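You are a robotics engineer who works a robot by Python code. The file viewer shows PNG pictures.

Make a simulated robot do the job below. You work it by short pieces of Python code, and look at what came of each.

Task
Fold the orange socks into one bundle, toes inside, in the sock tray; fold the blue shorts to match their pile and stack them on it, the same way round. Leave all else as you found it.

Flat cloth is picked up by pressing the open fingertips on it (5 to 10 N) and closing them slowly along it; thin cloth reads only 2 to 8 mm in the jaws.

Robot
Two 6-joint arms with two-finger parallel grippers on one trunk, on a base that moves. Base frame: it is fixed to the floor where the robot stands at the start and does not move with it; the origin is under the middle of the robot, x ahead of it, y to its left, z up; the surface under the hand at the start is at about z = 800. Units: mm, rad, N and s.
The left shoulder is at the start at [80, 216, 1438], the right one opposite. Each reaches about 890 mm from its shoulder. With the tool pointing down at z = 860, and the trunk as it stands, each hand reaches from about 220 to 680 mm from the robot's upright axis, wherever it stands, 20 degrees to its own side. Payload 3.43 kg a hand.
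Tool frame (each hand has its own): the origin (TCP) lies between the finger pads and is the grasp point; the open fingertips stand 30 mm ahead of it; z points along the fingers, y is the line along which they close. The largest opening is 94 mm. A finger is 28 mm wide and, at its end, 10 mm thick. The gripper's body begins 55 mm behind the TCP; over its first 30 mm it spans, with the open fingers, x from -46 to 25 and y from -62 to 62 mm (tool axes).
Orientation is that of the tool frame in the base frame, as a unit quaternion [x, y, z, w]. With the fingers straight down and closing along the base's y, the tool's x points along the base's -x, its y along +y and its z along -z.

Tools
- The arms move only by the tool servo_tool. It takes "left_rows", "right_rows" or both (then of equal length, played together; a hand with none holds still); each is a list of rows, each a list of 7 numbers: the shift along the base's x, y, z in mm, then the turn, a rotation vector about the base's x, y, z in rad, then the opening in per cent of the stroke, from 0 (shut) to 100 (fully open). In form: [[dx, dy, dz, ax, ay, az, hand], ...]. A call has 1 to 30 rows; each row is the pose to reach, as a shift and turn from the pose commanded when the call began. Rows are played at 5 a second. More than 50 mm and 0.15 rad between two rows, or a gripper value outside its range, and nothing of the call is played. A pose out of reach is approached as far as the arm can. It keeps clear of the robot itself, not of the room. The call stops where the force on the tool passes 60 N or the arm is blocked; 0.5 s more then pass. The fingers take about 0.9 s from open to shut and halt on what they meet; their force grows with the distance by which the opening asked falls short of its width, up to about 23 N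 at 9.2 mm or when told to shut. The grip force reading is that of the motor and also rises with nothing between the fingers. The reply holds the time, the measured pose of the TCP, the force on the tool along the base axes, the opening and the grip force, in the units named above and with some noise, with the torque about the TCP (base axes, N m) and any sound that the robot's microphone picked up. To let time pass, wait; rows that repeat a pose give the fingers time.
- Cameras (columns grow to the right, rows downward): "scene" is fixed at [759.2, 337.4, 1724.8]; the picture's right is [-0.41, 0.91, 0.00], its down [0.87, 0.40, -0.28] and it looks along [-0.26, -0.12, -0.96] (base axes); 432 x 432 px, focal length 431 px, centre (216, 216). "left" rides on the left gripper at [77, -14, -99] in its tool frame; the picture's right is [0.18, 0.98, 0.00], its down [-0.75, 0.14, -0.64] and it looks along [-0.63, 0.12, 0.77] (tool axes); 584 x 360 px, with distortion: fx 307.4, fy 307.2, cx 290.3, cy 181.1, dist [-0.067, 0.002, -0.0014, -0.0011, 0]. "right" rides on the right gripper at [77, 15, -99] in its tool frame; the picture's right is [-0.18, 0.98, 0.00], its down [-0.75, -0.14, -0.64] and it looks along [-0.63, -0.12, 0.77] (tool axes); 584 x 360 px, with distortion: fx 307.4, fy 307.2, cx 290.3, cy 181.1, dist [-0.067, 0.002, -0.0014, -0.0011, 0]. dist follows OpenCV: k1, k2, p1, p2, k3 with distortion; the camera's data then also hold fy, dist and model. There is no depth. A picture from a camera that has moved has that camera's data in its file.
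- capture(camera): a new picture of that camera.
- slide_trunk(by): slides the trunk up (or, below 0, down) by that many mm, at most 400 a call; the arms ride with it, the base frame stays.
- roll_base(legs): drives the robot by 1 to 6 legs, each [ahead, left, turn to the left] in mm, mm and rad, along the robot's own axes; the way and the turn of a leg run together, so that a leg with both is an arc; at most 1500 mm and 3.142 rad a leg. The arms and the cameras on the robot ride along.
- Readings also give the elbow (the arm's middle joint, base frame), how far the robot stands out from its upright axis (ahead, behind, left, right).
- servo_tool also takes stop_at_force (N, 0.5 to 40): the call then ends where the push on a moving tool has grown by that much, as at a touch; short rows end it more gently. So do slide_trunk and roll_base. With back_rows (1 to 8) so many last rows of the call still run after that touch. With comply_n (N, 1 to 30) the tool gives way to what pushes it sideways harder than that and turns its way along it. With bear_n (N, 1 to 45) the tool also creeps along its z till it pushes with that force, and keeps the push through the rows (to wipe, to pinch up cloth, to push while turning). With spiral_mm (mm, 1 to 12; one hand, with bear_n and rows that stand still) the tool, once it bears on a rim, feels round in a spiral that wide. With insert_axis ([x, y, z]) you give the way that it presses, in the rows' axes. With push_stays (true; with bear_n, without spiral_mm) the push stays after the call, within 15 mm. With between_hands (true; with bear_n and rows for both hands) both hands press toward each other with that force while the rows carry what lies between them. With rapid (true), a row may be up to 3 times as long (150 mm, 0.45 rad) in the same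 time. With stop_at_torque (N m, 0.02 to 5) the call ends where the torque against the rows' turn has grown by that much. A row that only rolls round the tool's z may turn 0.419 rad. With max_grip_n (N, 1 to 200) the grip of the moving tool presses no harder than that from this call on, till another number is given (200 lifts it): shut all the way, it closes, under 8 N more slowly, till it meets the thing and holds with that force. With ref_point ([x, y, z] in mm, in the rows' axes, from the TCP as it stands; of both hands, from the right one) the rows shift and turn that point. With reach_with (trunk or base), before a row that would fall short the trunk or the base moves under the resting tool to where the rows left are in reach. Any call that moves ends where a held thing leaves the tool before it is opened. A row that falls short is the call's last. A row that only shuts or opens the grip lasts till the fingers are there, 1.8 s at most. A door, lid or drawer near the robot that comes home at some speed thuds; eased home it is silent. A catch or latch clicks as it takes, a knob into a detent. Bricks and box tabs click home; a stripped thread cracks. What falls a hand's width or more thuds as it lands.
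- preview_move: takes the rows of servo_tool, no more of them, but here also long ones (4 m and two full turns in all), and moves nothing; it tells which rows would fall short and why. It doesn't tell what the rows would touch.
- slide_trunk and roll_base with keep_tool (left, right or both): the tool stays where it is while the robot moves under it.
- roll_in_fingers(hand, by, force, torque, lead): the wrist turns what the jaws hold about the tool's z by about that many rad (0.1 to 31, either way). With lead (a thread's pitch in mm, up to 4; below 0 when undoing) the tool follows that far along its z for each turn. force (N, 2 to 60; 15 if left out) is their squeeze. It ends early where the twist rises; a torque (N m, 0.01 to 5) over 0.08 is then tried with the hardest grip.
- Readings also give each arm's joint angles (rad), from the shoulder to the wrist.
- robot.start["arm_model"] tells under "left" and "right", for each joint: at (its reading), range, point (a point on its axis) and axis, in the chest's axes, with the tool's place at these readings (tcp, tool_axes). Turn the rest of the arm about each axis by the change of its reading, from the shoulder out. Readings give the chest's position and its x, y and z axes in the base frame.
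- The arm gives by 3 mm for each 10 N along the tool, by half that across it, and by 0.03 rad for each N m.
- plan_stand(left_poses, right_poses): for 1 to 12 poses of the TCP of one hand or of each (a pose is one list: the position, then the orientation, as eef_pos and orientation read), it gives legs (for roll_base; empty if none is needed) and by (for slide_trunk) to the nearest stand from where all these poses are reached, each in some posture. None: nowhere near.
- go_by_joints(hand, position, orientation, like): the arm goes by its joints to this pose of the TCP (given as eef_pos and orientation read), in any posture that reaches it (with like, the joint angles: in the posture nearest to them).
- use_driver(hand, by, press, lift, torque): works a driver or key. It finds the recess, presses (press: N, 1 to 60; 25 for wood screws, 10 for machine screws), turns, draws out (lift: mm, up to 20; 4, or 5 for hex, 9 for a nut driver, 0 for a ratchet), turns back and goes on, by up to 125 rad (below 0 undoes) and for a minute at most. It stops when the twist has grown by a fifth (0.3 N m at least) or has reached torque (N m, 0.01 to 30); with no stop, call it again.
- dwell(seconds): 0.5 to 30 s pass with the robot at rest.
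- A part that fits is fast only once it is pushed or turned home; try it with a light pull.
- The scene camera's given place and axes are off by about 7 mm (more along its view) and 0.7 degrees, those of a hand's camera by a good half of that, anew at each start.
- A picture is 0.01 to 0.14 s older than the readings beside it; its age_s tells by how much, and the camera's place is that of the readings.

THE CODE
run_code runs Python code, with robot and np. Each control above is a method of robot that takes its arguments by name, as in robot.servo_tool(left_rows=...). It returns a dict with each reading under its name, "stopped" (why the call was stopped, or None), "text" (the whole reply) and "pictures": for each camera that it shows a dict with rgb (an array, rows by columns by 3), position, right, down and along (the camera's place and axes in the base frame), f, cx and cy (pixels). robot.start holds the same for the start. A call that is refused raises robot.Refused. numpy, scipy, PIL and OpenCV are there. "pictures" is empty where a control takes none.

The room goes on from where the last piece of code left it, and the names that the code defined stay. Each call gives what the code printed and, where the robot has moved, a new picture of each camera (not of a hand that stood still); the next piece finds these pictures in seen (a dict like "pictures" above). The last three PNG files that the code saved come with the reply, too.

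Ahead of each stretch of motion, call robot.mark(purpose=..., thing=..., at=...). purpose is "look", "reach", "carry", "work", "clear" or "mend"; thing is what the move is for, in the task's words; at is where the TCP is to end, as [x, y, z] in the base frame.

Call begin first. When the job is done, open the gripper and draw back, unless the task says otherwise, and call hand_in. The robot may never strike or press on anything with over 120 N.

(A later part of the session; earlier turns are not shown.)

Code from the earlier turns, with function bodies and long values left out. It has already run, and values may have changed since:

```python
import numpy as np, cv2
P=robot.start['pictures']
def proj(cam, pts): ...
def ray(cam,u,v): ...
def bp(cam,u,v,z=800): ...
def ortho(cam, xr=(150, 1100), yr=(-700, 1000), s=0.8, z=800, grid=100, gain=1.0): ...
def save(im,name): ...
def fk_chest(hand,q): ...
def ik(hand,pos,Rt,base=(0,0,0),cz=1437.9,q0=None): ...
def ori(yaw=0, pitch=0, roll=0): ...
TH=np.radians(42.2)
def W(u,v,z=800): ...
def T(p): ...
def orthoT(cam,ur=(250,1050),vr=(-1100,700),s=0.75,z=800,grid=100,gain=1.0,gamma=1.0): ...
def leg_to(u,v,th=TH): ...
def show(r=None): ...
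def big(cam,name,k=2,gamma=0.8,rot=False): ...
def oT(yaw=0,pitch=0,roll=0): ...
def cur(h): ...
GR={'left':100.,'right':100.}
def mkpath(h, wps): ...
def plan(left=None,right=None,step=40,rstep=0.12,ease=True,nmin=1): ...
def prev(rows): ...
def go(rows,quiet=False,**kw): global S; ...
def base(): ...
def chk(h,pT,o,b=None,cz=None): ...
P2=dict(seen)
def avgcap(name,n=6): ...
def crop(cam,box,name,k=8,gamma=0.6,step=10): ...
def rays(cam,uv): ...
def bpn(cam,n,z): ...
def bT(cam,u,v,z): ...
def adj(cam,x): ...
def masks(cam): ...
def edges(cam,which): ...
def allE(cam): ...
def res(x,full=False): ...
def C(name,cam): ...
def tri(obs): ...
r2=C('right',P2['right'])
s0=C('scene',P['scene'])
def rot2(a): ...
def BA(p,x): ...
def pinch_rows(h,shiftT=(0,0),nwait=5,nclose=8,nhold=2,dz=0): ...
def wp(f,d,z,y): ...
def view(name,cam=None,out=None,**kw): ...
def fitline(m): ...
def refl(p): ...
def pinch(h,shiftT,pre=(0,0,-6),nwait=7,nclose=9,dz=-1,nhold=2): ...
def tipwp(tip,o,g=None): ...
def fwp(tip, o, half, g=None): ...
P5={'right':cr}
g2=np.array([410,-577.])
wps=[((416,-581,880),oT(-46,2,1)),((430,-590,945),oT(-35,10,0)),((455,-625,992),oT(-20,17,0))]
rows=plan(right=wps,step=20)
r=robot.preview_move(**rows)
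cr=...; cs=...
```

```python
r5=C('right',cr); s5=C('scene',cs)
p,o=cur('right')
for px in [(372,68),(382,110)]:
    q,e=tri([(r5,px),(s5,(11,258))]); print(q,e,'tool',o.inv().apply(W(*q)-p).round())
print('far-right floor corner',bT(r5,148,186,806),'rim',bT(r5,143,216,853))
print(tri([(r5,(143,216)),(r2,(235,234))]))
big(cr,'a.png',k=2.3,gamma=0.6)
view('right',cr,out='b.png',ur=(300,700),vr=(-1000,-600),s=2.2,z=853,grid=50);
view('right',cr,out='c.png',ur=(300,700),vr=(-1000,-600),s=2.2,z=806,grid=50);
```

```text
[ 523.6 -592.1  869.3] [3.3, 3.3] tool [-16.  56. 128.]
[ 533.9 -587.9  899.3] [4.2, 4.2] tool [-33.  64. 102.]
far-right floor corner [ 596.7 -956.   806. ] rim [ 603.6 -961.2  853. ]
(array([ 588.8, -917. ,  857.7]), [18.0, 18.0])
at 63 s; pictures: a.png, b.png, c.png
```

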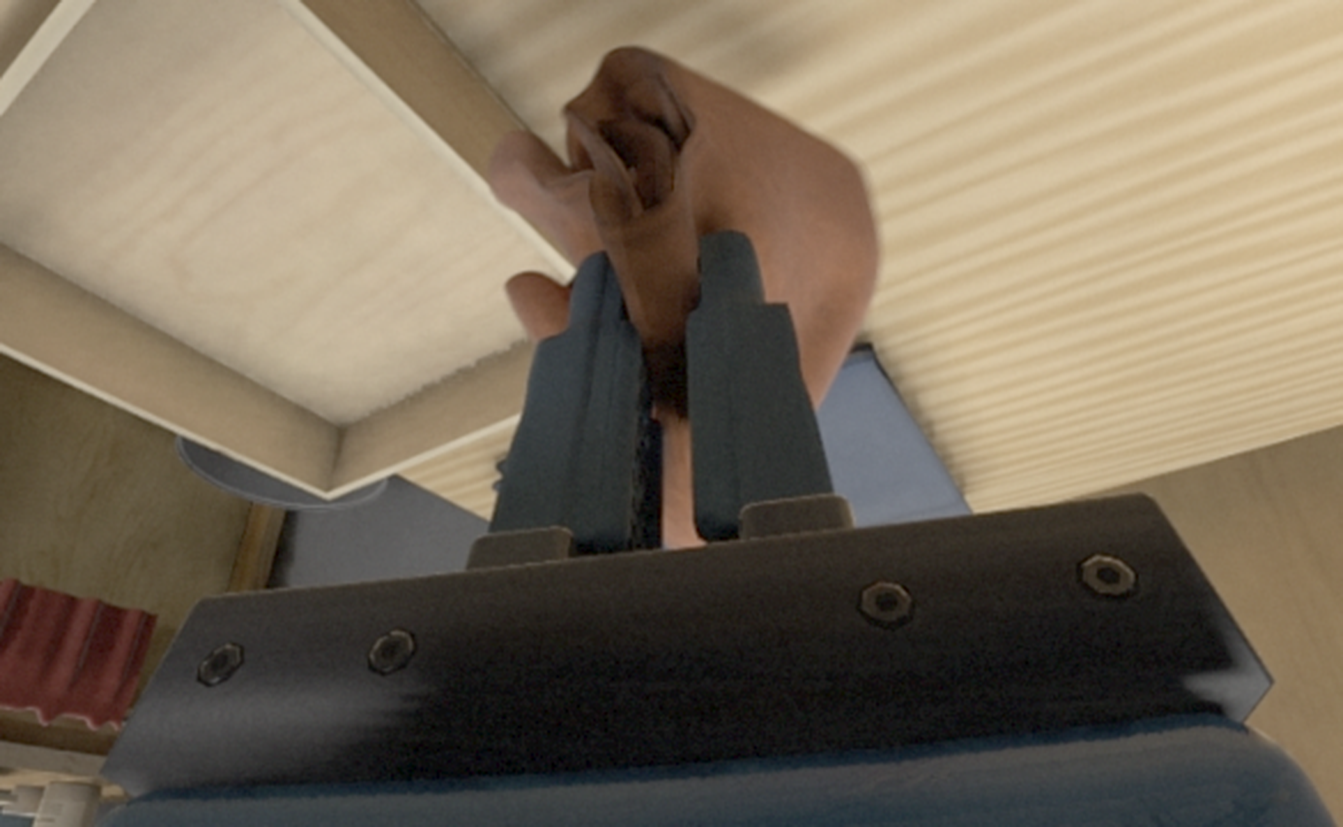

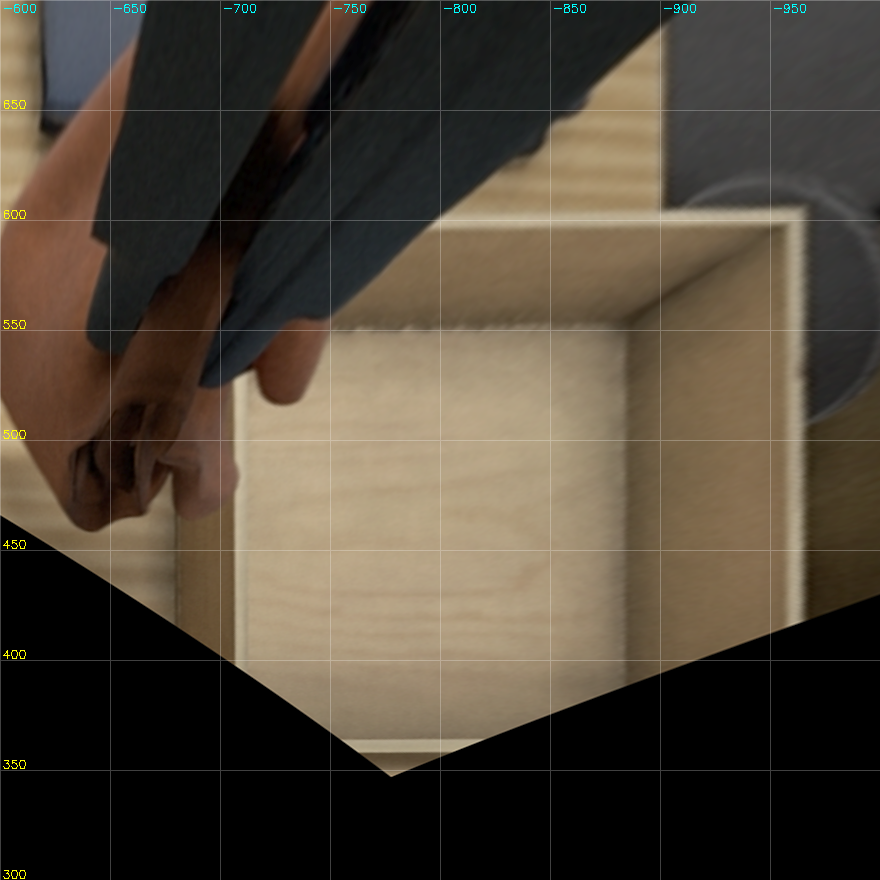

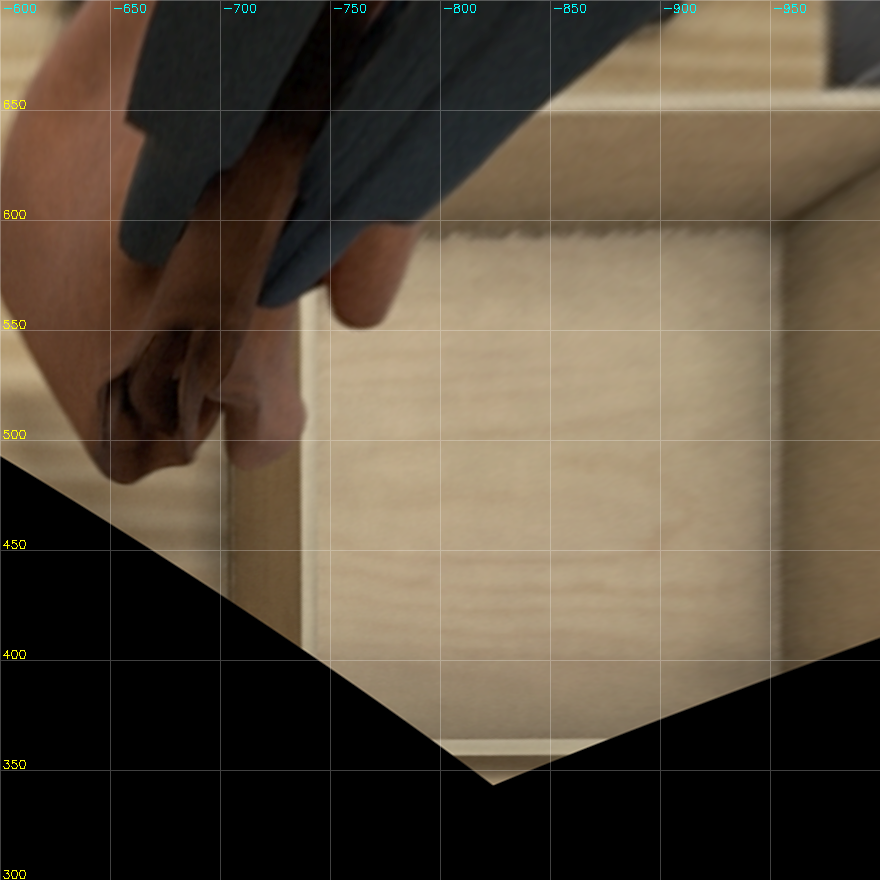

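```python
wps=[((462,-700,1002),oT(-12,19,0)),((468,-790,1002),oT(-5,17,-12)),
     tipwp((478,-875,950),oT(0,8,-34)),tipwp((478,-908,922),oT(0,0,-46))]
rows=plan(right=wps,step=30,rstep=0.11)
r=robot.preview_move(**rows); print(len(rows['right_rows']),r['text'])
if 'every row' in r['text']:
    go(rows)
    cr=avgcap('right',4); big(cr,'a.png',k=2.3,gamma=0.6)
```

```text
13 every row is in reach
left T [569.9 -89.8 924.8] ypr [ 0.4  0.1 -0. ] F [-0.8, 0.3, 1.3] w 64.0 gf 0.1 q [0.38, 0.101, 0.0, 1.883, 0.0, -1.983, -0.374]
right T [ 477.9 -885.6  943.2] ypr [  0.2   0.  -46.1] F [0.8, 1.2, -0.7] w 11.8 gf 18.4 q [0.286, -0.225, 0.0, 2.082, -0.763, -1.567, -0.405]
base [ 137.5 -448.6] 0.26 chest z 1393.0 t 66.2 stopped None
at 67 s; pictures: scene, right, a.png
```

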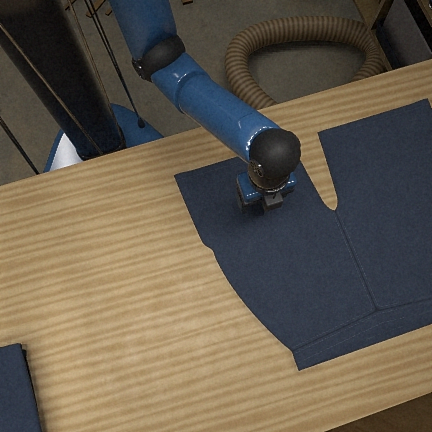

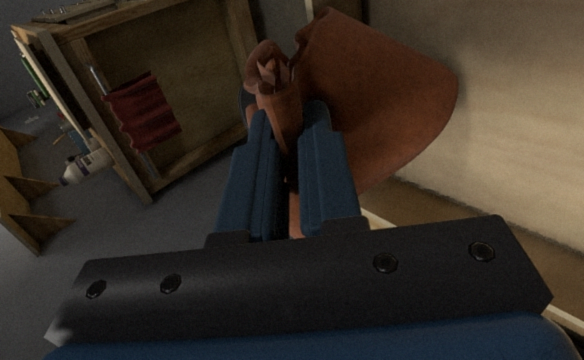

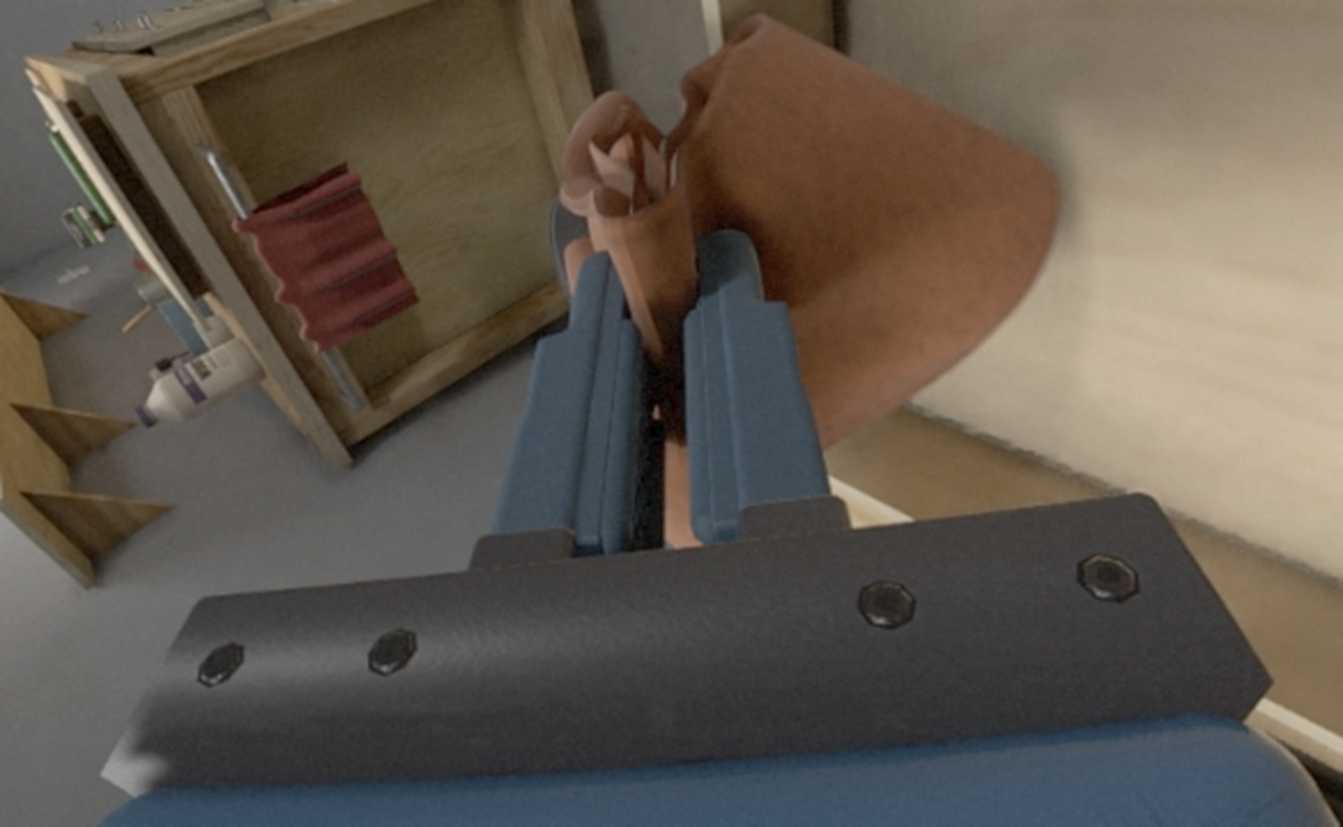

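```python
r6=C('right',cr); print([bT(r6,459,85,z) for z in (806,815,825)])
wps=[tipwp((478,v,z),oT(0,0,ro)) for v,z,ro in [(-903,906,-48),(-880,895,-48),(-853,878,-44),(-828,854,-37),(-812,833,-31)]]
rows=plan(right=wps,step=10,rstep=0.08)
r=robot.preview_move(**rows); print(len(rows['right_rows']),r['text'])
if 'every row' in r['text']:
    go(rows)
    cr=avgcap('right',4); big(cr,'a.png',k=2.3,gamma=0.6)
```

```text
[array([ 495.5, -874.1,  806. ]), array([ 490.9, -870.7,  815. ]), array([ 485.9, -867. ,  825. ])]
14 every row is in reach
left T [569.8 -89.7 924.9] ypr [ 0.4  0.1 -0. ] F [-0.8, 0.4, 1.3] w 64.0 gf 0.1 q [0.38, 0.101, 0.0, 1.883, 0.0, -1.983, -0.374]
right T [ 478.6 -796.4  858.9] ypr [ -0.3  -0.2 -31.1] F [0.7, -0.2, -0.5] w 11.8 gf 18.8 q [0.11, -0.257, 0.0, 1.948, -0.541, -1.623, -0.154]
base [ 137.4 -448.7] 0.26 chest z 1393.0 t 70.8 stopped None
at 71 s; pictures: scene, right, a.png
```

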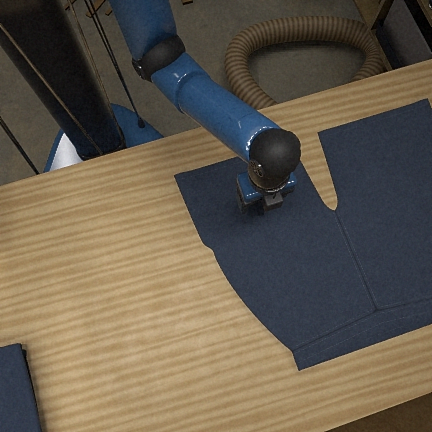

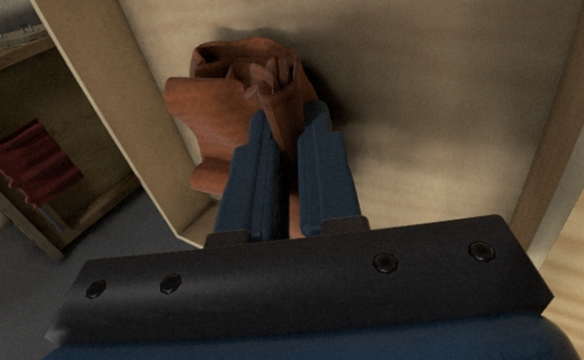

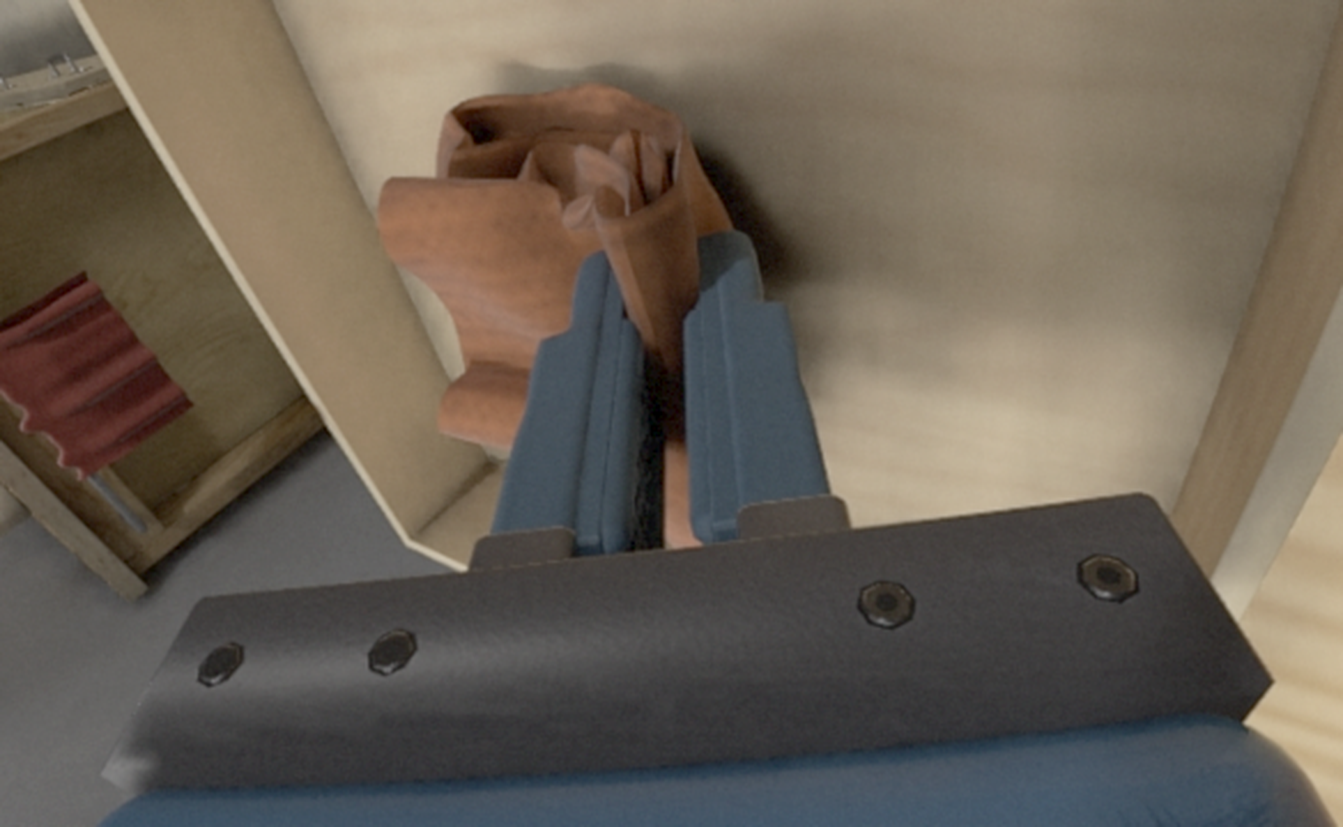

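```python
robot.mark(purpose='clear',thing='sock bundle',at=W(450,-815,930).round().tolist())
rows=plan(right=[tipwp((478,-792,841),oT(0,0,-31),62)],step=4,ease=False)
last=rows['right_rows'][-1]; rows['right_rows']+=[last]
r2_=plan(right=[tipwp((478,-792,841),oT(0,0,-31),62),tipwp((478,-780,875),oT(0,0,-25),75),((462,-790,925),oT(0,0,-8),100),((445,-812,932),oT(0,0,0),100)],step=20)
rows['right_rows']+=[x[:6]+[max(x[6],62)] for x in r2_['right_rows'][2:]]
print(np.round(rows['right_rows'],2))
r=robot.preview_move(**rows); print(len(rows['right_rows']),r['text'])
if 'every row' in r['text']:
    go(rows)
    cr=avgcap('right',6); crop(cr,(120,0,460,240),'a.png',k=4,gamma=0.65);
    view('right',cr,out='b.png',ur=(340,620),vr=(-980,-690),s=3.5,z=825,grid=20);
```

```text
[[-2.300e+00  2.390e+00  1.300e+00  0.000e+00 -0.000e+00  0.000e+00
   1.033e+01]
 [-4.590e+00  4.770e+00  2.610e+00  0.000e+00 -0.000e+00  0.000e+00
   2.067e+01]
 [-6.890e+00  7.160e+00  3.910e+00  0.000e+00 -0.000e+00  0.000e+00
   3.100e+01]
 [-9.180e+00  9.540e+00  5.210e+00  0.000e+00 -0.000e+00  0.000e+00
   4.133e+01]
 [-1.148e+01  1.193e+01  6.510e+00  0.000e+00 -0.000e+00  0.000e+00
   5.167e+01]
 [-1.377e+01  1.431e+01  7.820e+00  0.000e+00 -0.000e+00  1.000e-02
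   6.200e+01]
 [-1.377e+01  1.431e+01  7.820e+00  0.000e+00 -0.000e+00  1.000e-02
   6.200e+01]
 [-1.838e+01  1.940e+01  3.421e+01  6.000e-02  5.000e-02  1.000e-02
   7.167e+01]
 [-1.928e+01  1.554e+01  4.793e+01  1.300e-01  1.100e-01  1.000e-02
   8.009e+01]
 [-1.795e+01  4.710e+00  5.690e+01  2.100e-01  1.900e-01  0.000e+00
   8.992e+01]
 [-1.662e+01 -6.120e+00  6.587e+01  3.000e-01  2.600e-01  0.000e+00
   9.975e+01]
 [-1.515e+01 -2.472e+01  7.073e+01  3.700e-01  3.300e-01  0.000e+00
   1.000e+02]
 [-1.440e+01 -3.412e+01  7.310e+01  4.100e-01  3.600e-01  0.000e+00
   1.000e+02]]
13 every row is in reach
left T [569.8 -89.8 924.9] ypr [ 0.4  0.1 -0. ] F [-0.8, 0.4, 1.2] w 64.0 gf 0.1 q [0.38, 0.101, 0.0, 1.883, 0.0, -1.983, -0.374]
right T [ 444.2 -811.9  929.3] ypr [ 0.3  0.4 -0.2] F [-1.2, 0.7, 0.0] w 93.4 gf 0.0 q [0.586, -0.19, 0.0, 2.21, 0.002, -2.011, -0.59]
base [ 137.4 -448.7] 0.26 chest z 1393.0 t 74.0 stopped None
at 74 s; pictures: scene, right, a.png, b.png
```

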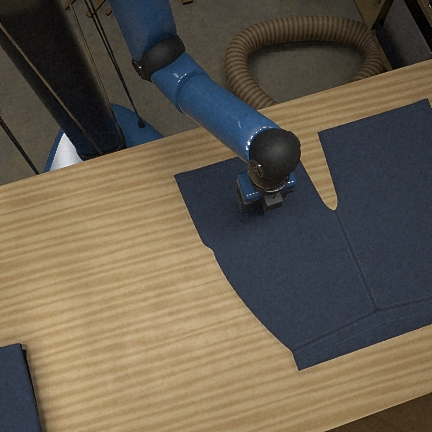

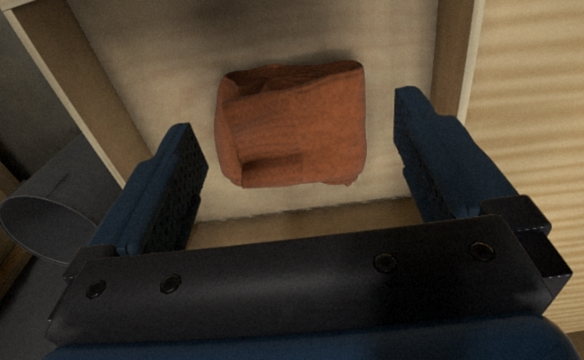

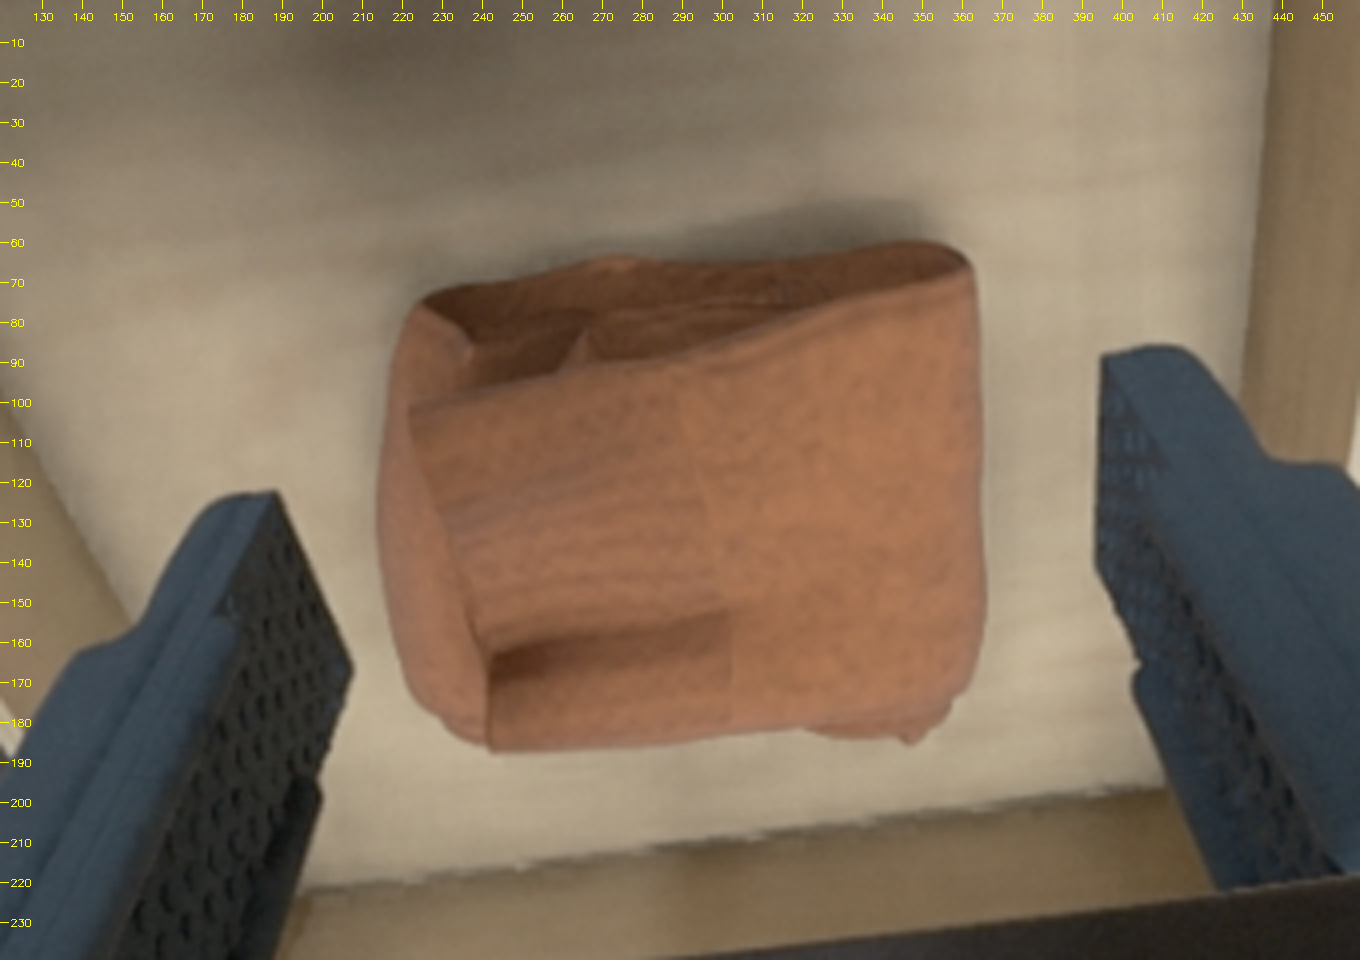

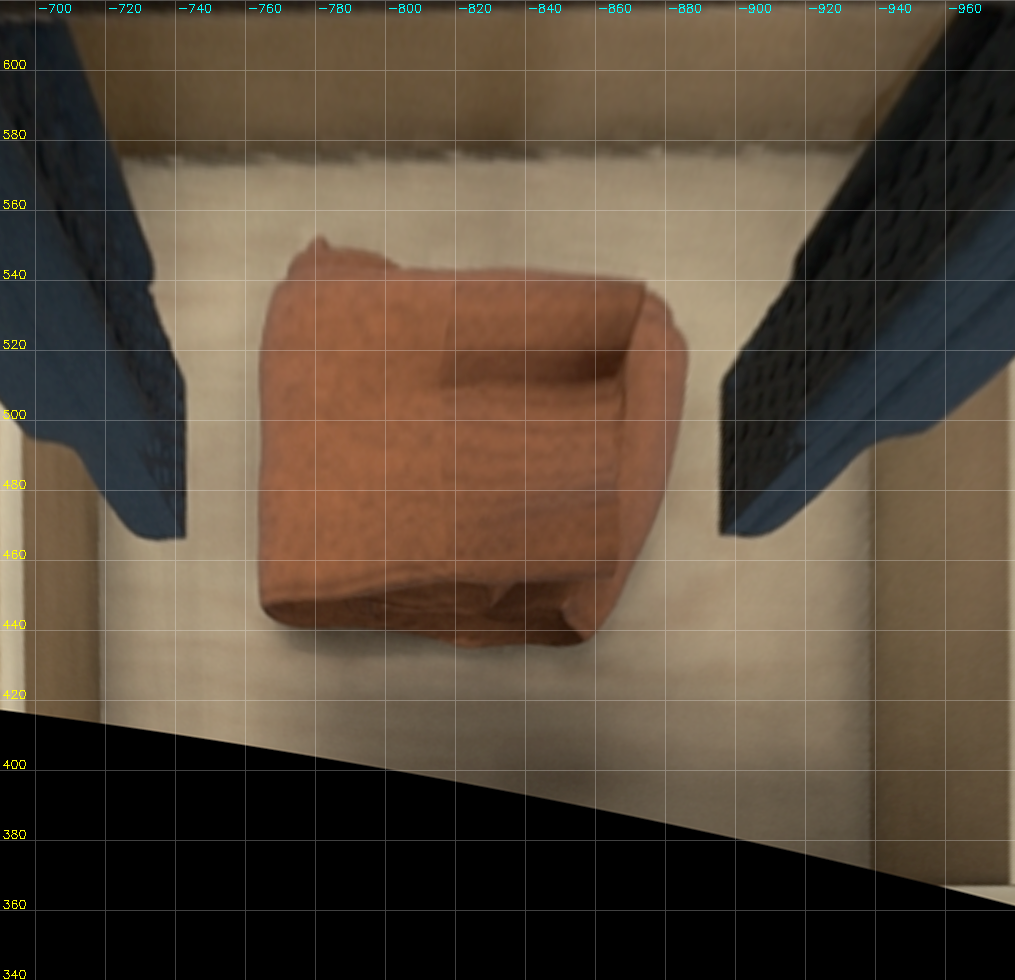

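```python
P6={'right':cr}
r5=C('right',P5['right'])
print('leg foot',bT(r5,340,62,0),bT(r5,366,70,0),'; start pic',bT(C('right',P['right']),222,104,0),bT(C('right',P['right']),240,113,0))
cS=avgcap('scene',8); s6=C('scene',cS)
save(orthoT(s6,ur=(-700,300),vr=(-900,1000),s=0.6,z=40,gamma=0.6),'a.png')
save(orthoT(s0,ur=(-500,400),vr=(-600,600),s=0.8,z=230,gamma=0.6),'b.png')
s2=C('scene',P2['scene'])
save(orthoT(s2,ur=(380,950),vr=(-280,450),s=1.9,z=802,gamma=0.55,grid=50),'c.png')
```

```text
leg foot [ 368.5 -930.8    0. ] [ 453.3 -924.1    0. ] ; start pic [ 371.7 -933.9    0. ] [ 444.2 -925.1    0. ]
at 74 s; pictures: a.png, b.png, c.png
```

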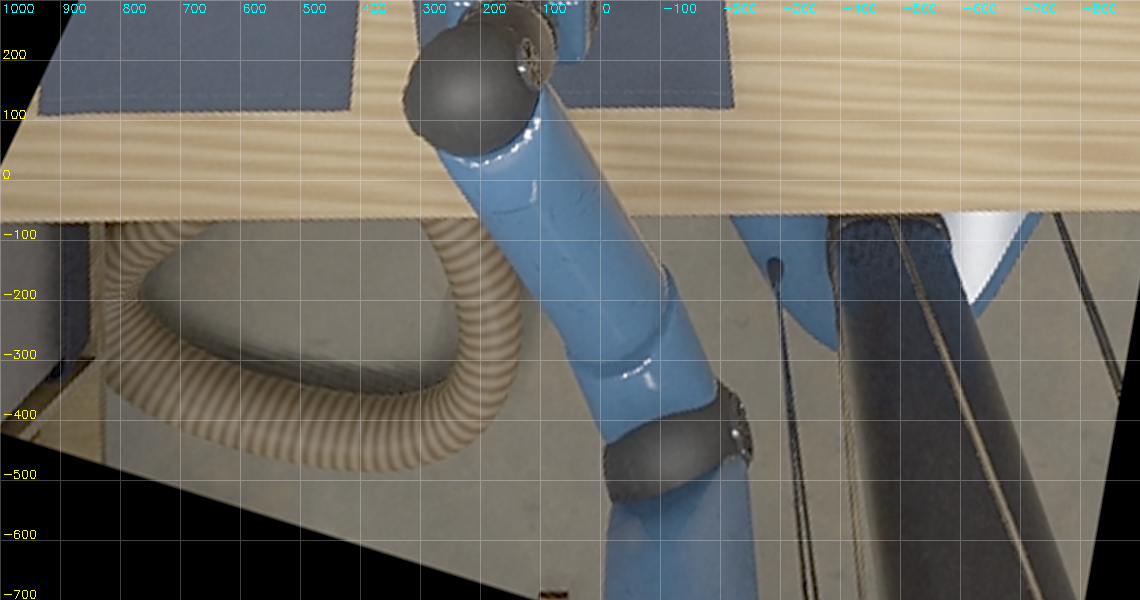

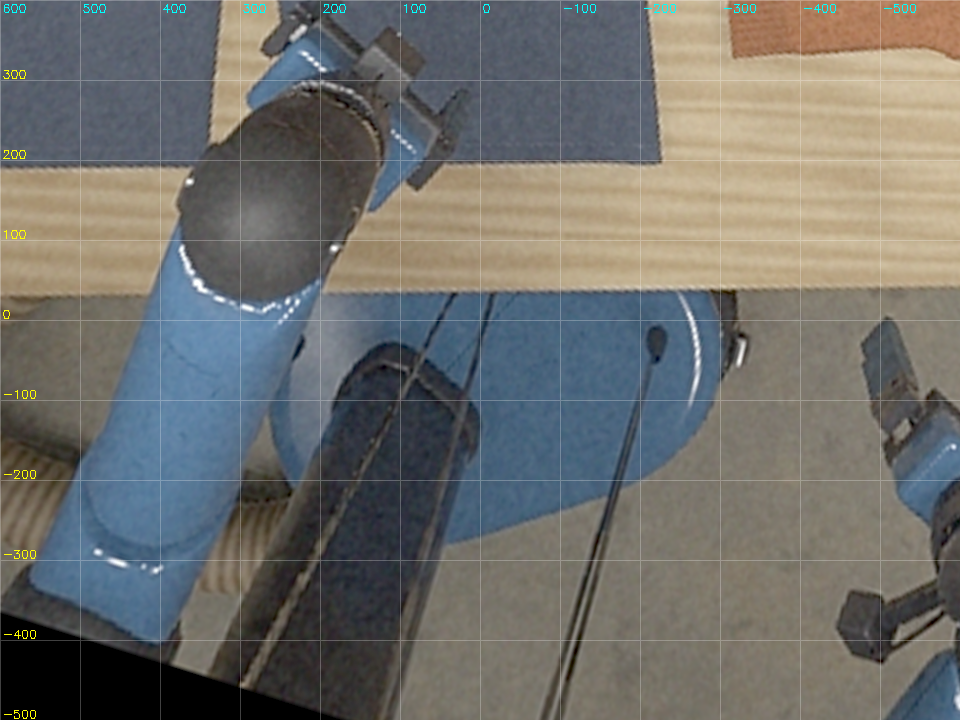

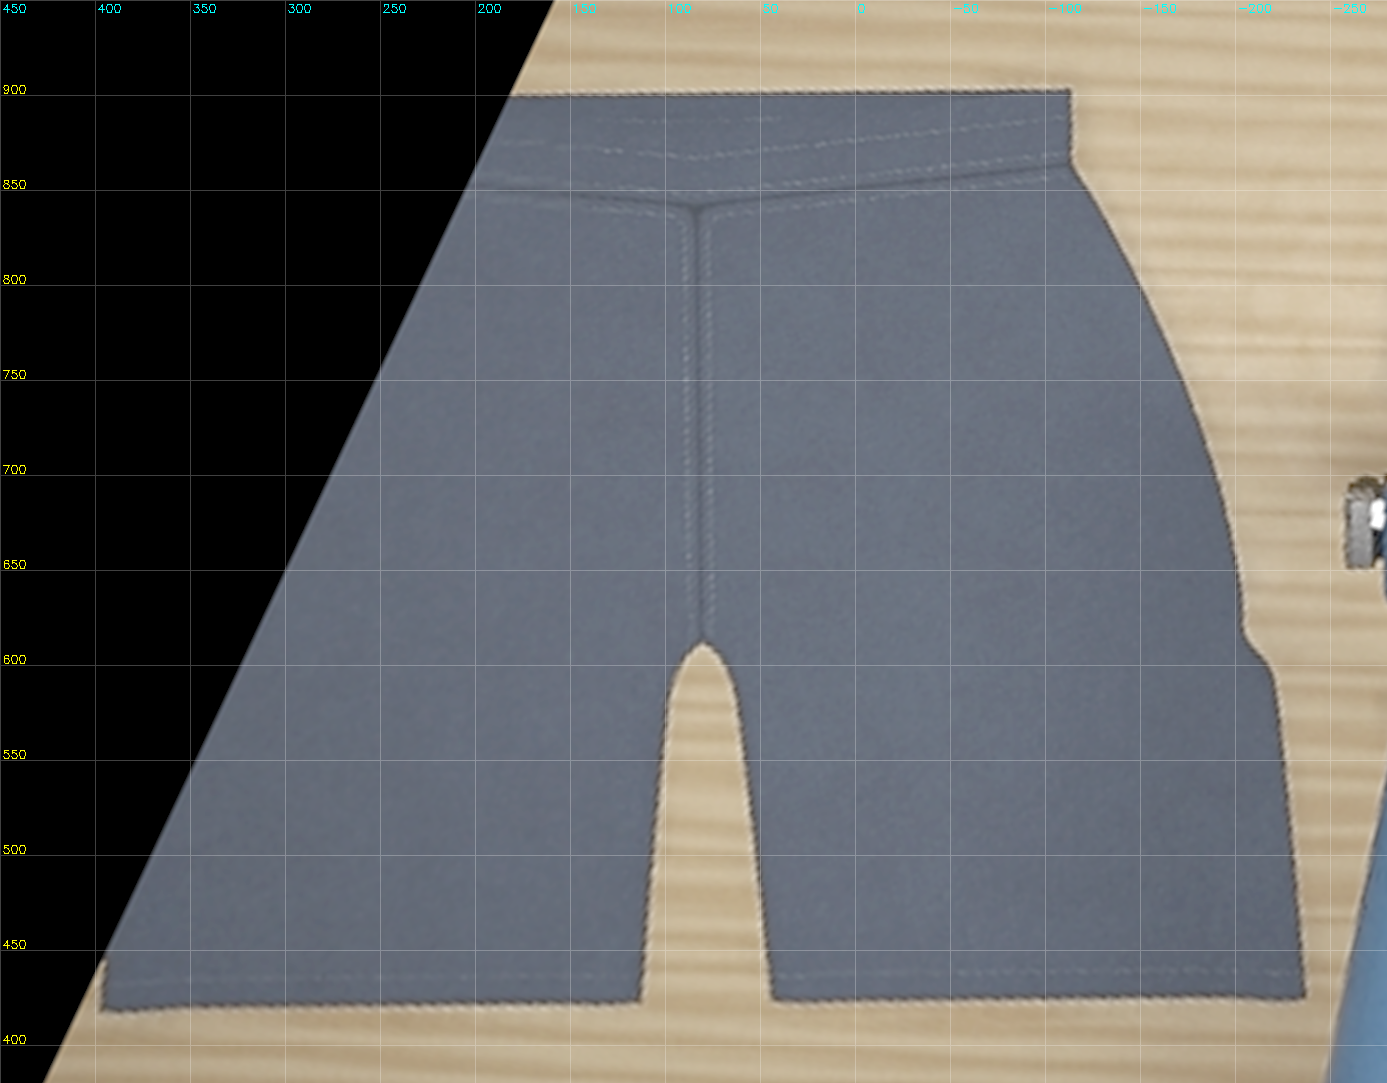

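```python
def bpose(u,v,hd): p=W(u,v); return (p[0],p[1],TH+np.radians(hd))
def caps(h,q):
    p,Rm,pts=fk_chest(h,q); sh,el,wr=pts[1],pts[3],pts[5]
    cam=p+Rm@np.array([77,-14 if h=='left' else 15,-99])
    return [(sh,el,55),(el,wr,50),(wr,p-70*Rm[:,2],50),(p-70*Rm[:,2]-45*Rm[:,1],p-70*Rm[:,2]+45*Rm[:,1],35),(p-50*Rm[:,2],p+25*Rm[:,2],25),(cam,cam,32)]
tt=np.linspace(0,1,12)[:,None]
def cdist(a,b): return np.linalg.norm((a[0]+tt*(a[1]-a[0]))[:,None]-(b[0]+tt*(b[1]-b[0]))[None],axis=2).min()-a[2]-b[2]
col=(np.array([-130,0,-1200.]),np.array([-130,0,0.]),100)
def ev(b,cz,L,Rr):
    qs={}; out=[]
    for h,(p,o) in (('left',L[:2]),('right',Rr[:2])):
        q,e=ik(h,W(*p),o.as_matrix(),b,cz,[0,0.3,0,1.4,0,-1.7,0]); qs[h]=q; out.append(round(e))
    cl,cr_=caps('left',qs['left']),caps('right',qs['right'])
    return out,round(min(cdist(a,c) for a in cl for c in cr_)),round(min(cdist(a,col) for a in cl+cr_)),qs['left'].round(2),qs['right'].round(2)
cz=1393
print('start')
for hd in (20,30,40):
  for vb in (60,120,180):
    b=bpose(160,vb,hd)
    print(hd,vb,*ev(b,cz,((455,356,832),oT(0)),((868,242,832),oT(0))))
print('end')
for hd in (20,30,40):
  for vb in (-200,-280,-360):
    b=bpose(160,vb,hd)
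    print(hd,vb,*ev(b,cz,((458,-165,845),oT(0)),((870,-45,845),oT(0,10)))[:3],'| swept',*ev(b,cz,((458,-275,845),oT(0,0,-8)),((870,-155,845),oT(0,10,-8)))[:3])
```

```text
start
20 60 [0, 60] 235 136 [-0.13 -0.15  0.    1.86  0.   -1.71 -0.22] [-0.22  0.96  0.    0.22  0.   -1.08  0.57]
20 120 [0, 37] 230 137 [-0.33 -0.17  0.    1.88  0.   -1.71 -0.02] [-0.14  0.95  0.    0.22  0.   -1.1   0.49]
20 180 [0, 18] 214 142 [-0.53 -0.16  0.    1.87  0.   -1.71  0.18] [-0.05  0.93  0.    0.22 -0.   -1.12  0.4 ]
30 60 [0, 30] 245 146 [-0.32 -0.04  0.    1.75  0.   -1.71 -0.2 ] [-0.03  0.94  0.    0.22 -0.   -1.11  0.55]
30 120 [0, 8] 231 146 [-0.5  -0.06  0.    1.77  0.   -1.71 -0.03] [ 0.05  0.93  0.    0.22 -0.   -1.13  0.47]
30 180 [0, 0] 180 146 [-0.67 -0.05  0.    1.76  0.   -1.71  0.15] [ 0.15  0.74  0.    0.58 -0.   -1.32  0.37]
40 60 [0, 3] 243 146 [-0.49  0.07  0.    1.63  0.   -1.7  -0.21] [ 0.17  0.92  0.    0.22 -0.   -1.14  0.53]
40 120 [0, 0] 189 146 [-0.65  0.05  0.    1.65  0.   -1.7  -0.05] [ 0.26  0.68  0.    0.7  -0.   -1.38  0.43]
40 180 [0, 0] 151 146 [-0.81  0.05  0.    1.65  0.   -1.7   0.11] [ 0.36  0.57  0.    0.9  -0.   -1.46  0.33]
end
20 -200 [0, 24] 102 142 | swept [0, 0] 59 130
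20 -280 [0, 59] 112 146 | swept [0, 24] 103 142
20 -360 [0, 100] 121 141 | swept [0, 59] 114 146
30 -200 [0, 0] 68 136 | swept [0, 0] 6 119
30 -280 [0, 29] 116 145 | swept [0, 0] 71 135
30 -360 [0, 69] 128 146 | swept [0, 28] 117 145
40 -200 [0, 0] 21 126 | swept [0, 0] -16 104
40 -280 [0, 0] 109 140 | swept [0, 0] 22 125
40 -360 [0, 38] 132 146 | swept [0, 0] 116 140
at 74 s; pictures: none, as the robot has not moved
```

```python
for cz in (1393,1360,1330):
 for hd,vb in [(-10,80),(-10,140),(-20,100),(-20,160),(-20,220),(-30,140),(-30,200),(-30,260)]:
    b=bpose(165,vb,hd)
    a=ev(b,cz,((865,242,832),oT(0)),((460,356,832),oT(0)))
    m=ev(b,cz,((866,190,905),oT(0,5,-5)),((461,265,930),oT(0,10)))
    e=ev(b,cz,((866,-45,845),oT(0,12,-10)),((463,-165,845),oT(0)))
    s=ev(b,cz,((866,-135,845),oT(0,18,-22)),((463,-255,845),oT(0,0,-8)))
    print(cz,hd,vb,'start',*a[:3],'mid',*m[:3],'end',*e[:3],'swept',*s[:3],a[4])
```

```text
1393 -10 80 start [1, 0] 101 110 mid [0, 0] -27 112 end [21, 0] 226 114 swept [38, 0] 225 110 [-1.28  0.69  0.    0.68  0.   -1.37  1.1 ]
1393 -10 140 start [6, 0] 113 116 mid [0, 0] -15 121 end [45, 0] 224 110 swept [66, 0] 215 125 [-1.22  0.46  0.    1.08  0.   -1.54  1.05]
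1393 -20 100 start [0, 0] 39 95 mid [0, 0] -36 99 end [0, 0] 227 137 swept [15, 0] 238 142 [-1.38  0.72  0.    0.62  0.   -1.34  1.03]
1393 -20 160 start [0, 0] 49 103 mid [0, 0] -23 112 end [22, 0] 237 141 swept [44, 0] 226 146 [-1.32  0.49  0.    1.03  0.   -1.52  0.97]
1393 -20 220 start [0, 0] 65 113 mid [0, 0] 5 127 end [51, 0] 226 146 swept [76, 0] 218 146 [-1.24  0.32  0.    1.29  0.   -1.61  0.89]
1393 -30 140 start [0, 0] 29 80 mid [0, 0] -38 92 end [0, 0] 228 146 swept [2, 0] 245 146 [-1.45  0.64  0.    0.76  0.   -1.41  0.92]
1393 -30 200 start [0, 0] 25 94 mid [0, 0] -20 109 end [10, 0] 244 146 swept [32, 0] 232 146 [-1.38  0.45  0.    1.09  0.   -1.54  0.85]
1393 -30 260 start [0, 0] 34 106 mid [0, 0] 13 126 end [39, 0] 232 146 swept [66, 0] 224 146 [-1.29  0.31  0.    1.31  0.   -1.62  0.77]
1360 -10 80 start [0, 0] 40 111 mid [0, 0] -51 112 end [7, 0] 224 115 swept [23, 0] 233 113 [-1.28  0.65  0.    0.86  0.   -1.51  1.1 ]
1360 -10 140 start [0, 0] 52 116 mid [0, 0] -37 121 end [31, 0] 231 113 swept [51, 0] 221 128 [-1.22  0.45  0.    1.2   0.   -1.65  1.05]
1360 -20 100 start [0, 0] 17 95 mid [0, 0] -53 99 end [0, 0] 216 139 swept [0, 0] 239 144 [-1.38  0.67  0.    0.82  0.   -1.49  1.03]
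1360 -20 160 start [0, 0] 16 103 mid [0, 0] -40 111 end [8, 0] 243 144 swept [28, 0] 232 146 [-1.32  0.47  0.    1.16  0.   -1.63  0.97]
1360 -20 220 start [0, 0] 20 113 mid [0, 0] -7 126 end [37, 0] 231 146 swept [61, 0] 222 146 [-1.24  0.32  0.    1.39  0.   -1.71  0.89]
1360 -30 140 start [0, 0] 10 80 mid [0, 0] -52 91 end [0, 0] 223 146 swept [0, 0] 242 146 [-1.45  0.61  0.    0.93  0.   -1.54  0.92]
1360 -30 200 start [0, 0] -1 93 mid [0, 0] -30 108 end [0, 0] 245 146 swept [17, 0] 238 146 [-1.38  0.44  0.    1.21  0.   -1.65  0.85]
1360 -30 260 start [0, 0] 3 106 mid [0, 0] 4 124 end [25, 0] 238 146 swept [51, 0] 227 146 [-1.29  0.31  0.    1.41  0.   -1.72  0.77]
1330 -10 80 start [0, 0] 13 111 mid [0, 0] -68 112 end [0, 0] 214 119 swept [10, 0] 233 118 [-1.28  0.63  0.    0.98  0.   -1.62  1.1 ]
1330 -10 140 start [0, 0] 15 116 mid [0, 10] -46 121 end [20, 0] 235 118 swept [39, 0] 226 133 [-1.22  0.45  0.    1.29  0.   -1.74  1.05]
1330 -20 100 start [0, 0] -1 94 mid [0, 0] -69 99 end [0, 0] 213 141 swept [0, 0] 233 146 [-1.38  0.65  0.    0.95  0.   -1.6   1.03]
1330 -20 160 start [0, 0] -6 103 mid [0, 5] -49 111 end [0, 0] 236 146 swept [16, 0] 238 146 [-1.32  0.47  0.    1.25  0.   -1.73  0.97]
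1330 -20 220 start [0, 0] -8 113 mid [0, 12] -8 125 end [25, 0] 237 146 swept [49, 0] 226 146 [-1.24  0.33  0.    1.48  0.   -1.81  0.89]
1330 -30 140 start [0, 0] -4 80 mid [0, 0] -62 90 end [0, 0] 222 146 swept [0, 0] 240 146 [-1.45  0.6   0.    1.04  0.   -1.64  0.92]
1330 -30 200 start [0, 0] -19 93 mid [0, 2] -37 107 end [0, 0] 241 146 swept [4, 0] 244 146 [-1.38  0.44  0.    1.3   0.   -1.74  0.85]
1330 -30 260 start [0, 0] -19 106 mid [0, 8] 3 123 end [13, 0] 243 146 swept [38, 0] 231 146 [-1.29  0.31  0.    1.5   0.   -1.81  0.77]
at 74 s; pictures: none, as the robot has not moved
```

```python
for cz in (1375,1350):
 for hd in (35,42):
  print('cz',cz,'hd',hd)
  for vb in (-60,-20,20,60):
    b=bpose(160,vb,hd); a=ev(b,cz,((458,358,832),oT(0)),((862,243,832),oT(0))); print('  start',vb,*a[:3],a[4][3])
  for vb in (-180,-220,-260):
    b=bpose(160,vb,hd)
    m=ev(b,cz,((460,-80,945),oT(0,10,-12)),((864,0,915),oT(0,8,0)))
    e=ev(b,cz,((461,-170,850),oT(0,0,-12)),((864,-50,850),oT(0,5,-5)))
    s=ev(b,cz,((461,-265,845),oT(0,0,-20)),((864,-145,845),oT(0,5,-8)))
    print('  end',vb,'mid',*m[:3],'end',*e[:3],'swept',*s[:3])
# cable geometry from two robot poses
def toRobot(p,b): c,s=np.cos(b[2]),np.sin(b[2]); d=p[:2]-np.array(b[:2]); return np.array([c*d[0]+s*d[1],-s*d[0]+c*d[1],p[2]])
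for z in (230,500,800):
    print(z,toRobot(bp(s0,159.5,123,z),(-2.3,-2.4,-0.003)).round(),toRobot(bp(s0,159.5,0,z),(-2.3,-2.4,-0.003)).round(),toRobot(bp(s6,38,174,z),base()).round(),toRobot(bp(s6,0,125,z),base()).round(),toRobot(bp(s6,141,124,z),base()).round())
```

```text
cz 1375 hd 35
  start -60 [0, 59] 234 146 0.22
  start -20 [0, 39] 240 146 0.22
  start 20 [0, 22] 247 146 0.22
  start 60 [0, 5] 239 146 0.22
  end -180 mid [0, 0] 76 145 end [0, 0] 37 134 swept [0, 0] 1 120
  end -220 mid [0, 0] 100 146 end [0, 0] 71 141 swept [0, 0] 23 129
  end -260 mid [0, 0] 129 146 end [0, 7] 123 145 swept [0, 0] 49 136
cz 1375 hd 42
  start -60 [0, 38] 242 146 0.22
  start -20 [0, 20] 250 146 0.22
  start 20 [0, 2] 246 146 0.22
  start 60 [0, 0] 212 146 0.65
  end -180 mid [0, 0] 59 142 end [0, 0] 19 127 swept [0, 0] -12 110
  end -220 mid [0, 0] 83 146 end [0, 0] 43 135 swept [0, 0] 7 121
  end -260 mid [0, 0] 110 146 end [0, 0] 75 142 swept [0, 0] 30 130
cz 1350 hd 35
  start -60 [0, 49] 237 146 0.22
  start -20 [0, 30] 245 146 0.22
  start 20 [0, 12] 245 146 0.22
  start 60 [0, 0] 222 146 0.48
  end -180 mid [0, 0] 63 145 end [0, 0] 23 134 swept [0, 0] -11 120
  end -220 mid [0, 0] 89 146 end [0, 0] 50 141 swept [0, 0] 12 129
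  end -260 mid [0, 0] 119 146 end [0, 0] 94 145 swept [0, 0] 34 136
cz 1350 hd 42
  start -60 [0, 28] 246 146 0.22
  start -20 [0, 10] 252 146 0.22
  start 20 [0, 0] 229 146 0.55
  start 60 [0, 0] 204 146 0.79
  end -180 mid [0, 0] 50 142 end [0, 0] 8 127 swept [0, 0] -23 110
  end -220 mid [0, 0] 72 146 end [0, 0] 32 135 swept [0, 0] -3 121
  end -260 mid [0, 0] 97 146 end [0, 0] 57 142 swept [0, 0] 20 130
230 [ 133. -175.  230.] [-374. -431.  230.] [ -95. -252.  230.] [-336. -350.  230.] [-177.  162.  230.]
500 [246. -80. 500.] [-169. -290.  500.] [  40. -172.  500.] [-156. -252.  500.] [-26. 168. 500.]
800 [372.  25. 800.] [  59. -133.  800.] [191. -82. 800.] [  43. -143.  800.] [141. 174. 800.]
at 74 s; pictures: none, as the robot has not moved
```

```python
rows=plan(right=[((470,-745,950),oT(-12,22,0),80)],left=[((566,-200,925),oT(-12,0,0),70)],step=30)
r=robot.preview_move(**rows); print(len(rows['right_rows']),r['text'])
if 'every row' in r['text']:
    robot.mark(purpose='reach',thing='blue shorts',at=W(862,243,833).round().tolist())
    go(rows)
    cr=avgcap('right',10); P7={'right':cr}; big(cr,'a.png',k=2.4,gamma=0.6)
```

```text
5 every row is in reach
left T [ 565.5 -200.4  925.1] ypr [-12.2  -0.1   0.4] F [-0.3, -0.3, 0.8] w 64.0 gf 0.1 q [0.082, 0.023, 0.0, 1.977, -0.007, -2.0, -0.298]
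right T [ 470.5 -745.   951.9] ypr [-12.1  21.8   0.2] F [-0.3, 0.4, -0.9] w 74.2 gf 0.1 q [0.363, -0.421, 0.0, 2.41, 0.058, -1.613, -0.136]
base [ 137.5 -448.6] 0.26 chest z 1393.0 t 75.8 stopped None
at 76 s; pictures: scene, right, left, a.png
```

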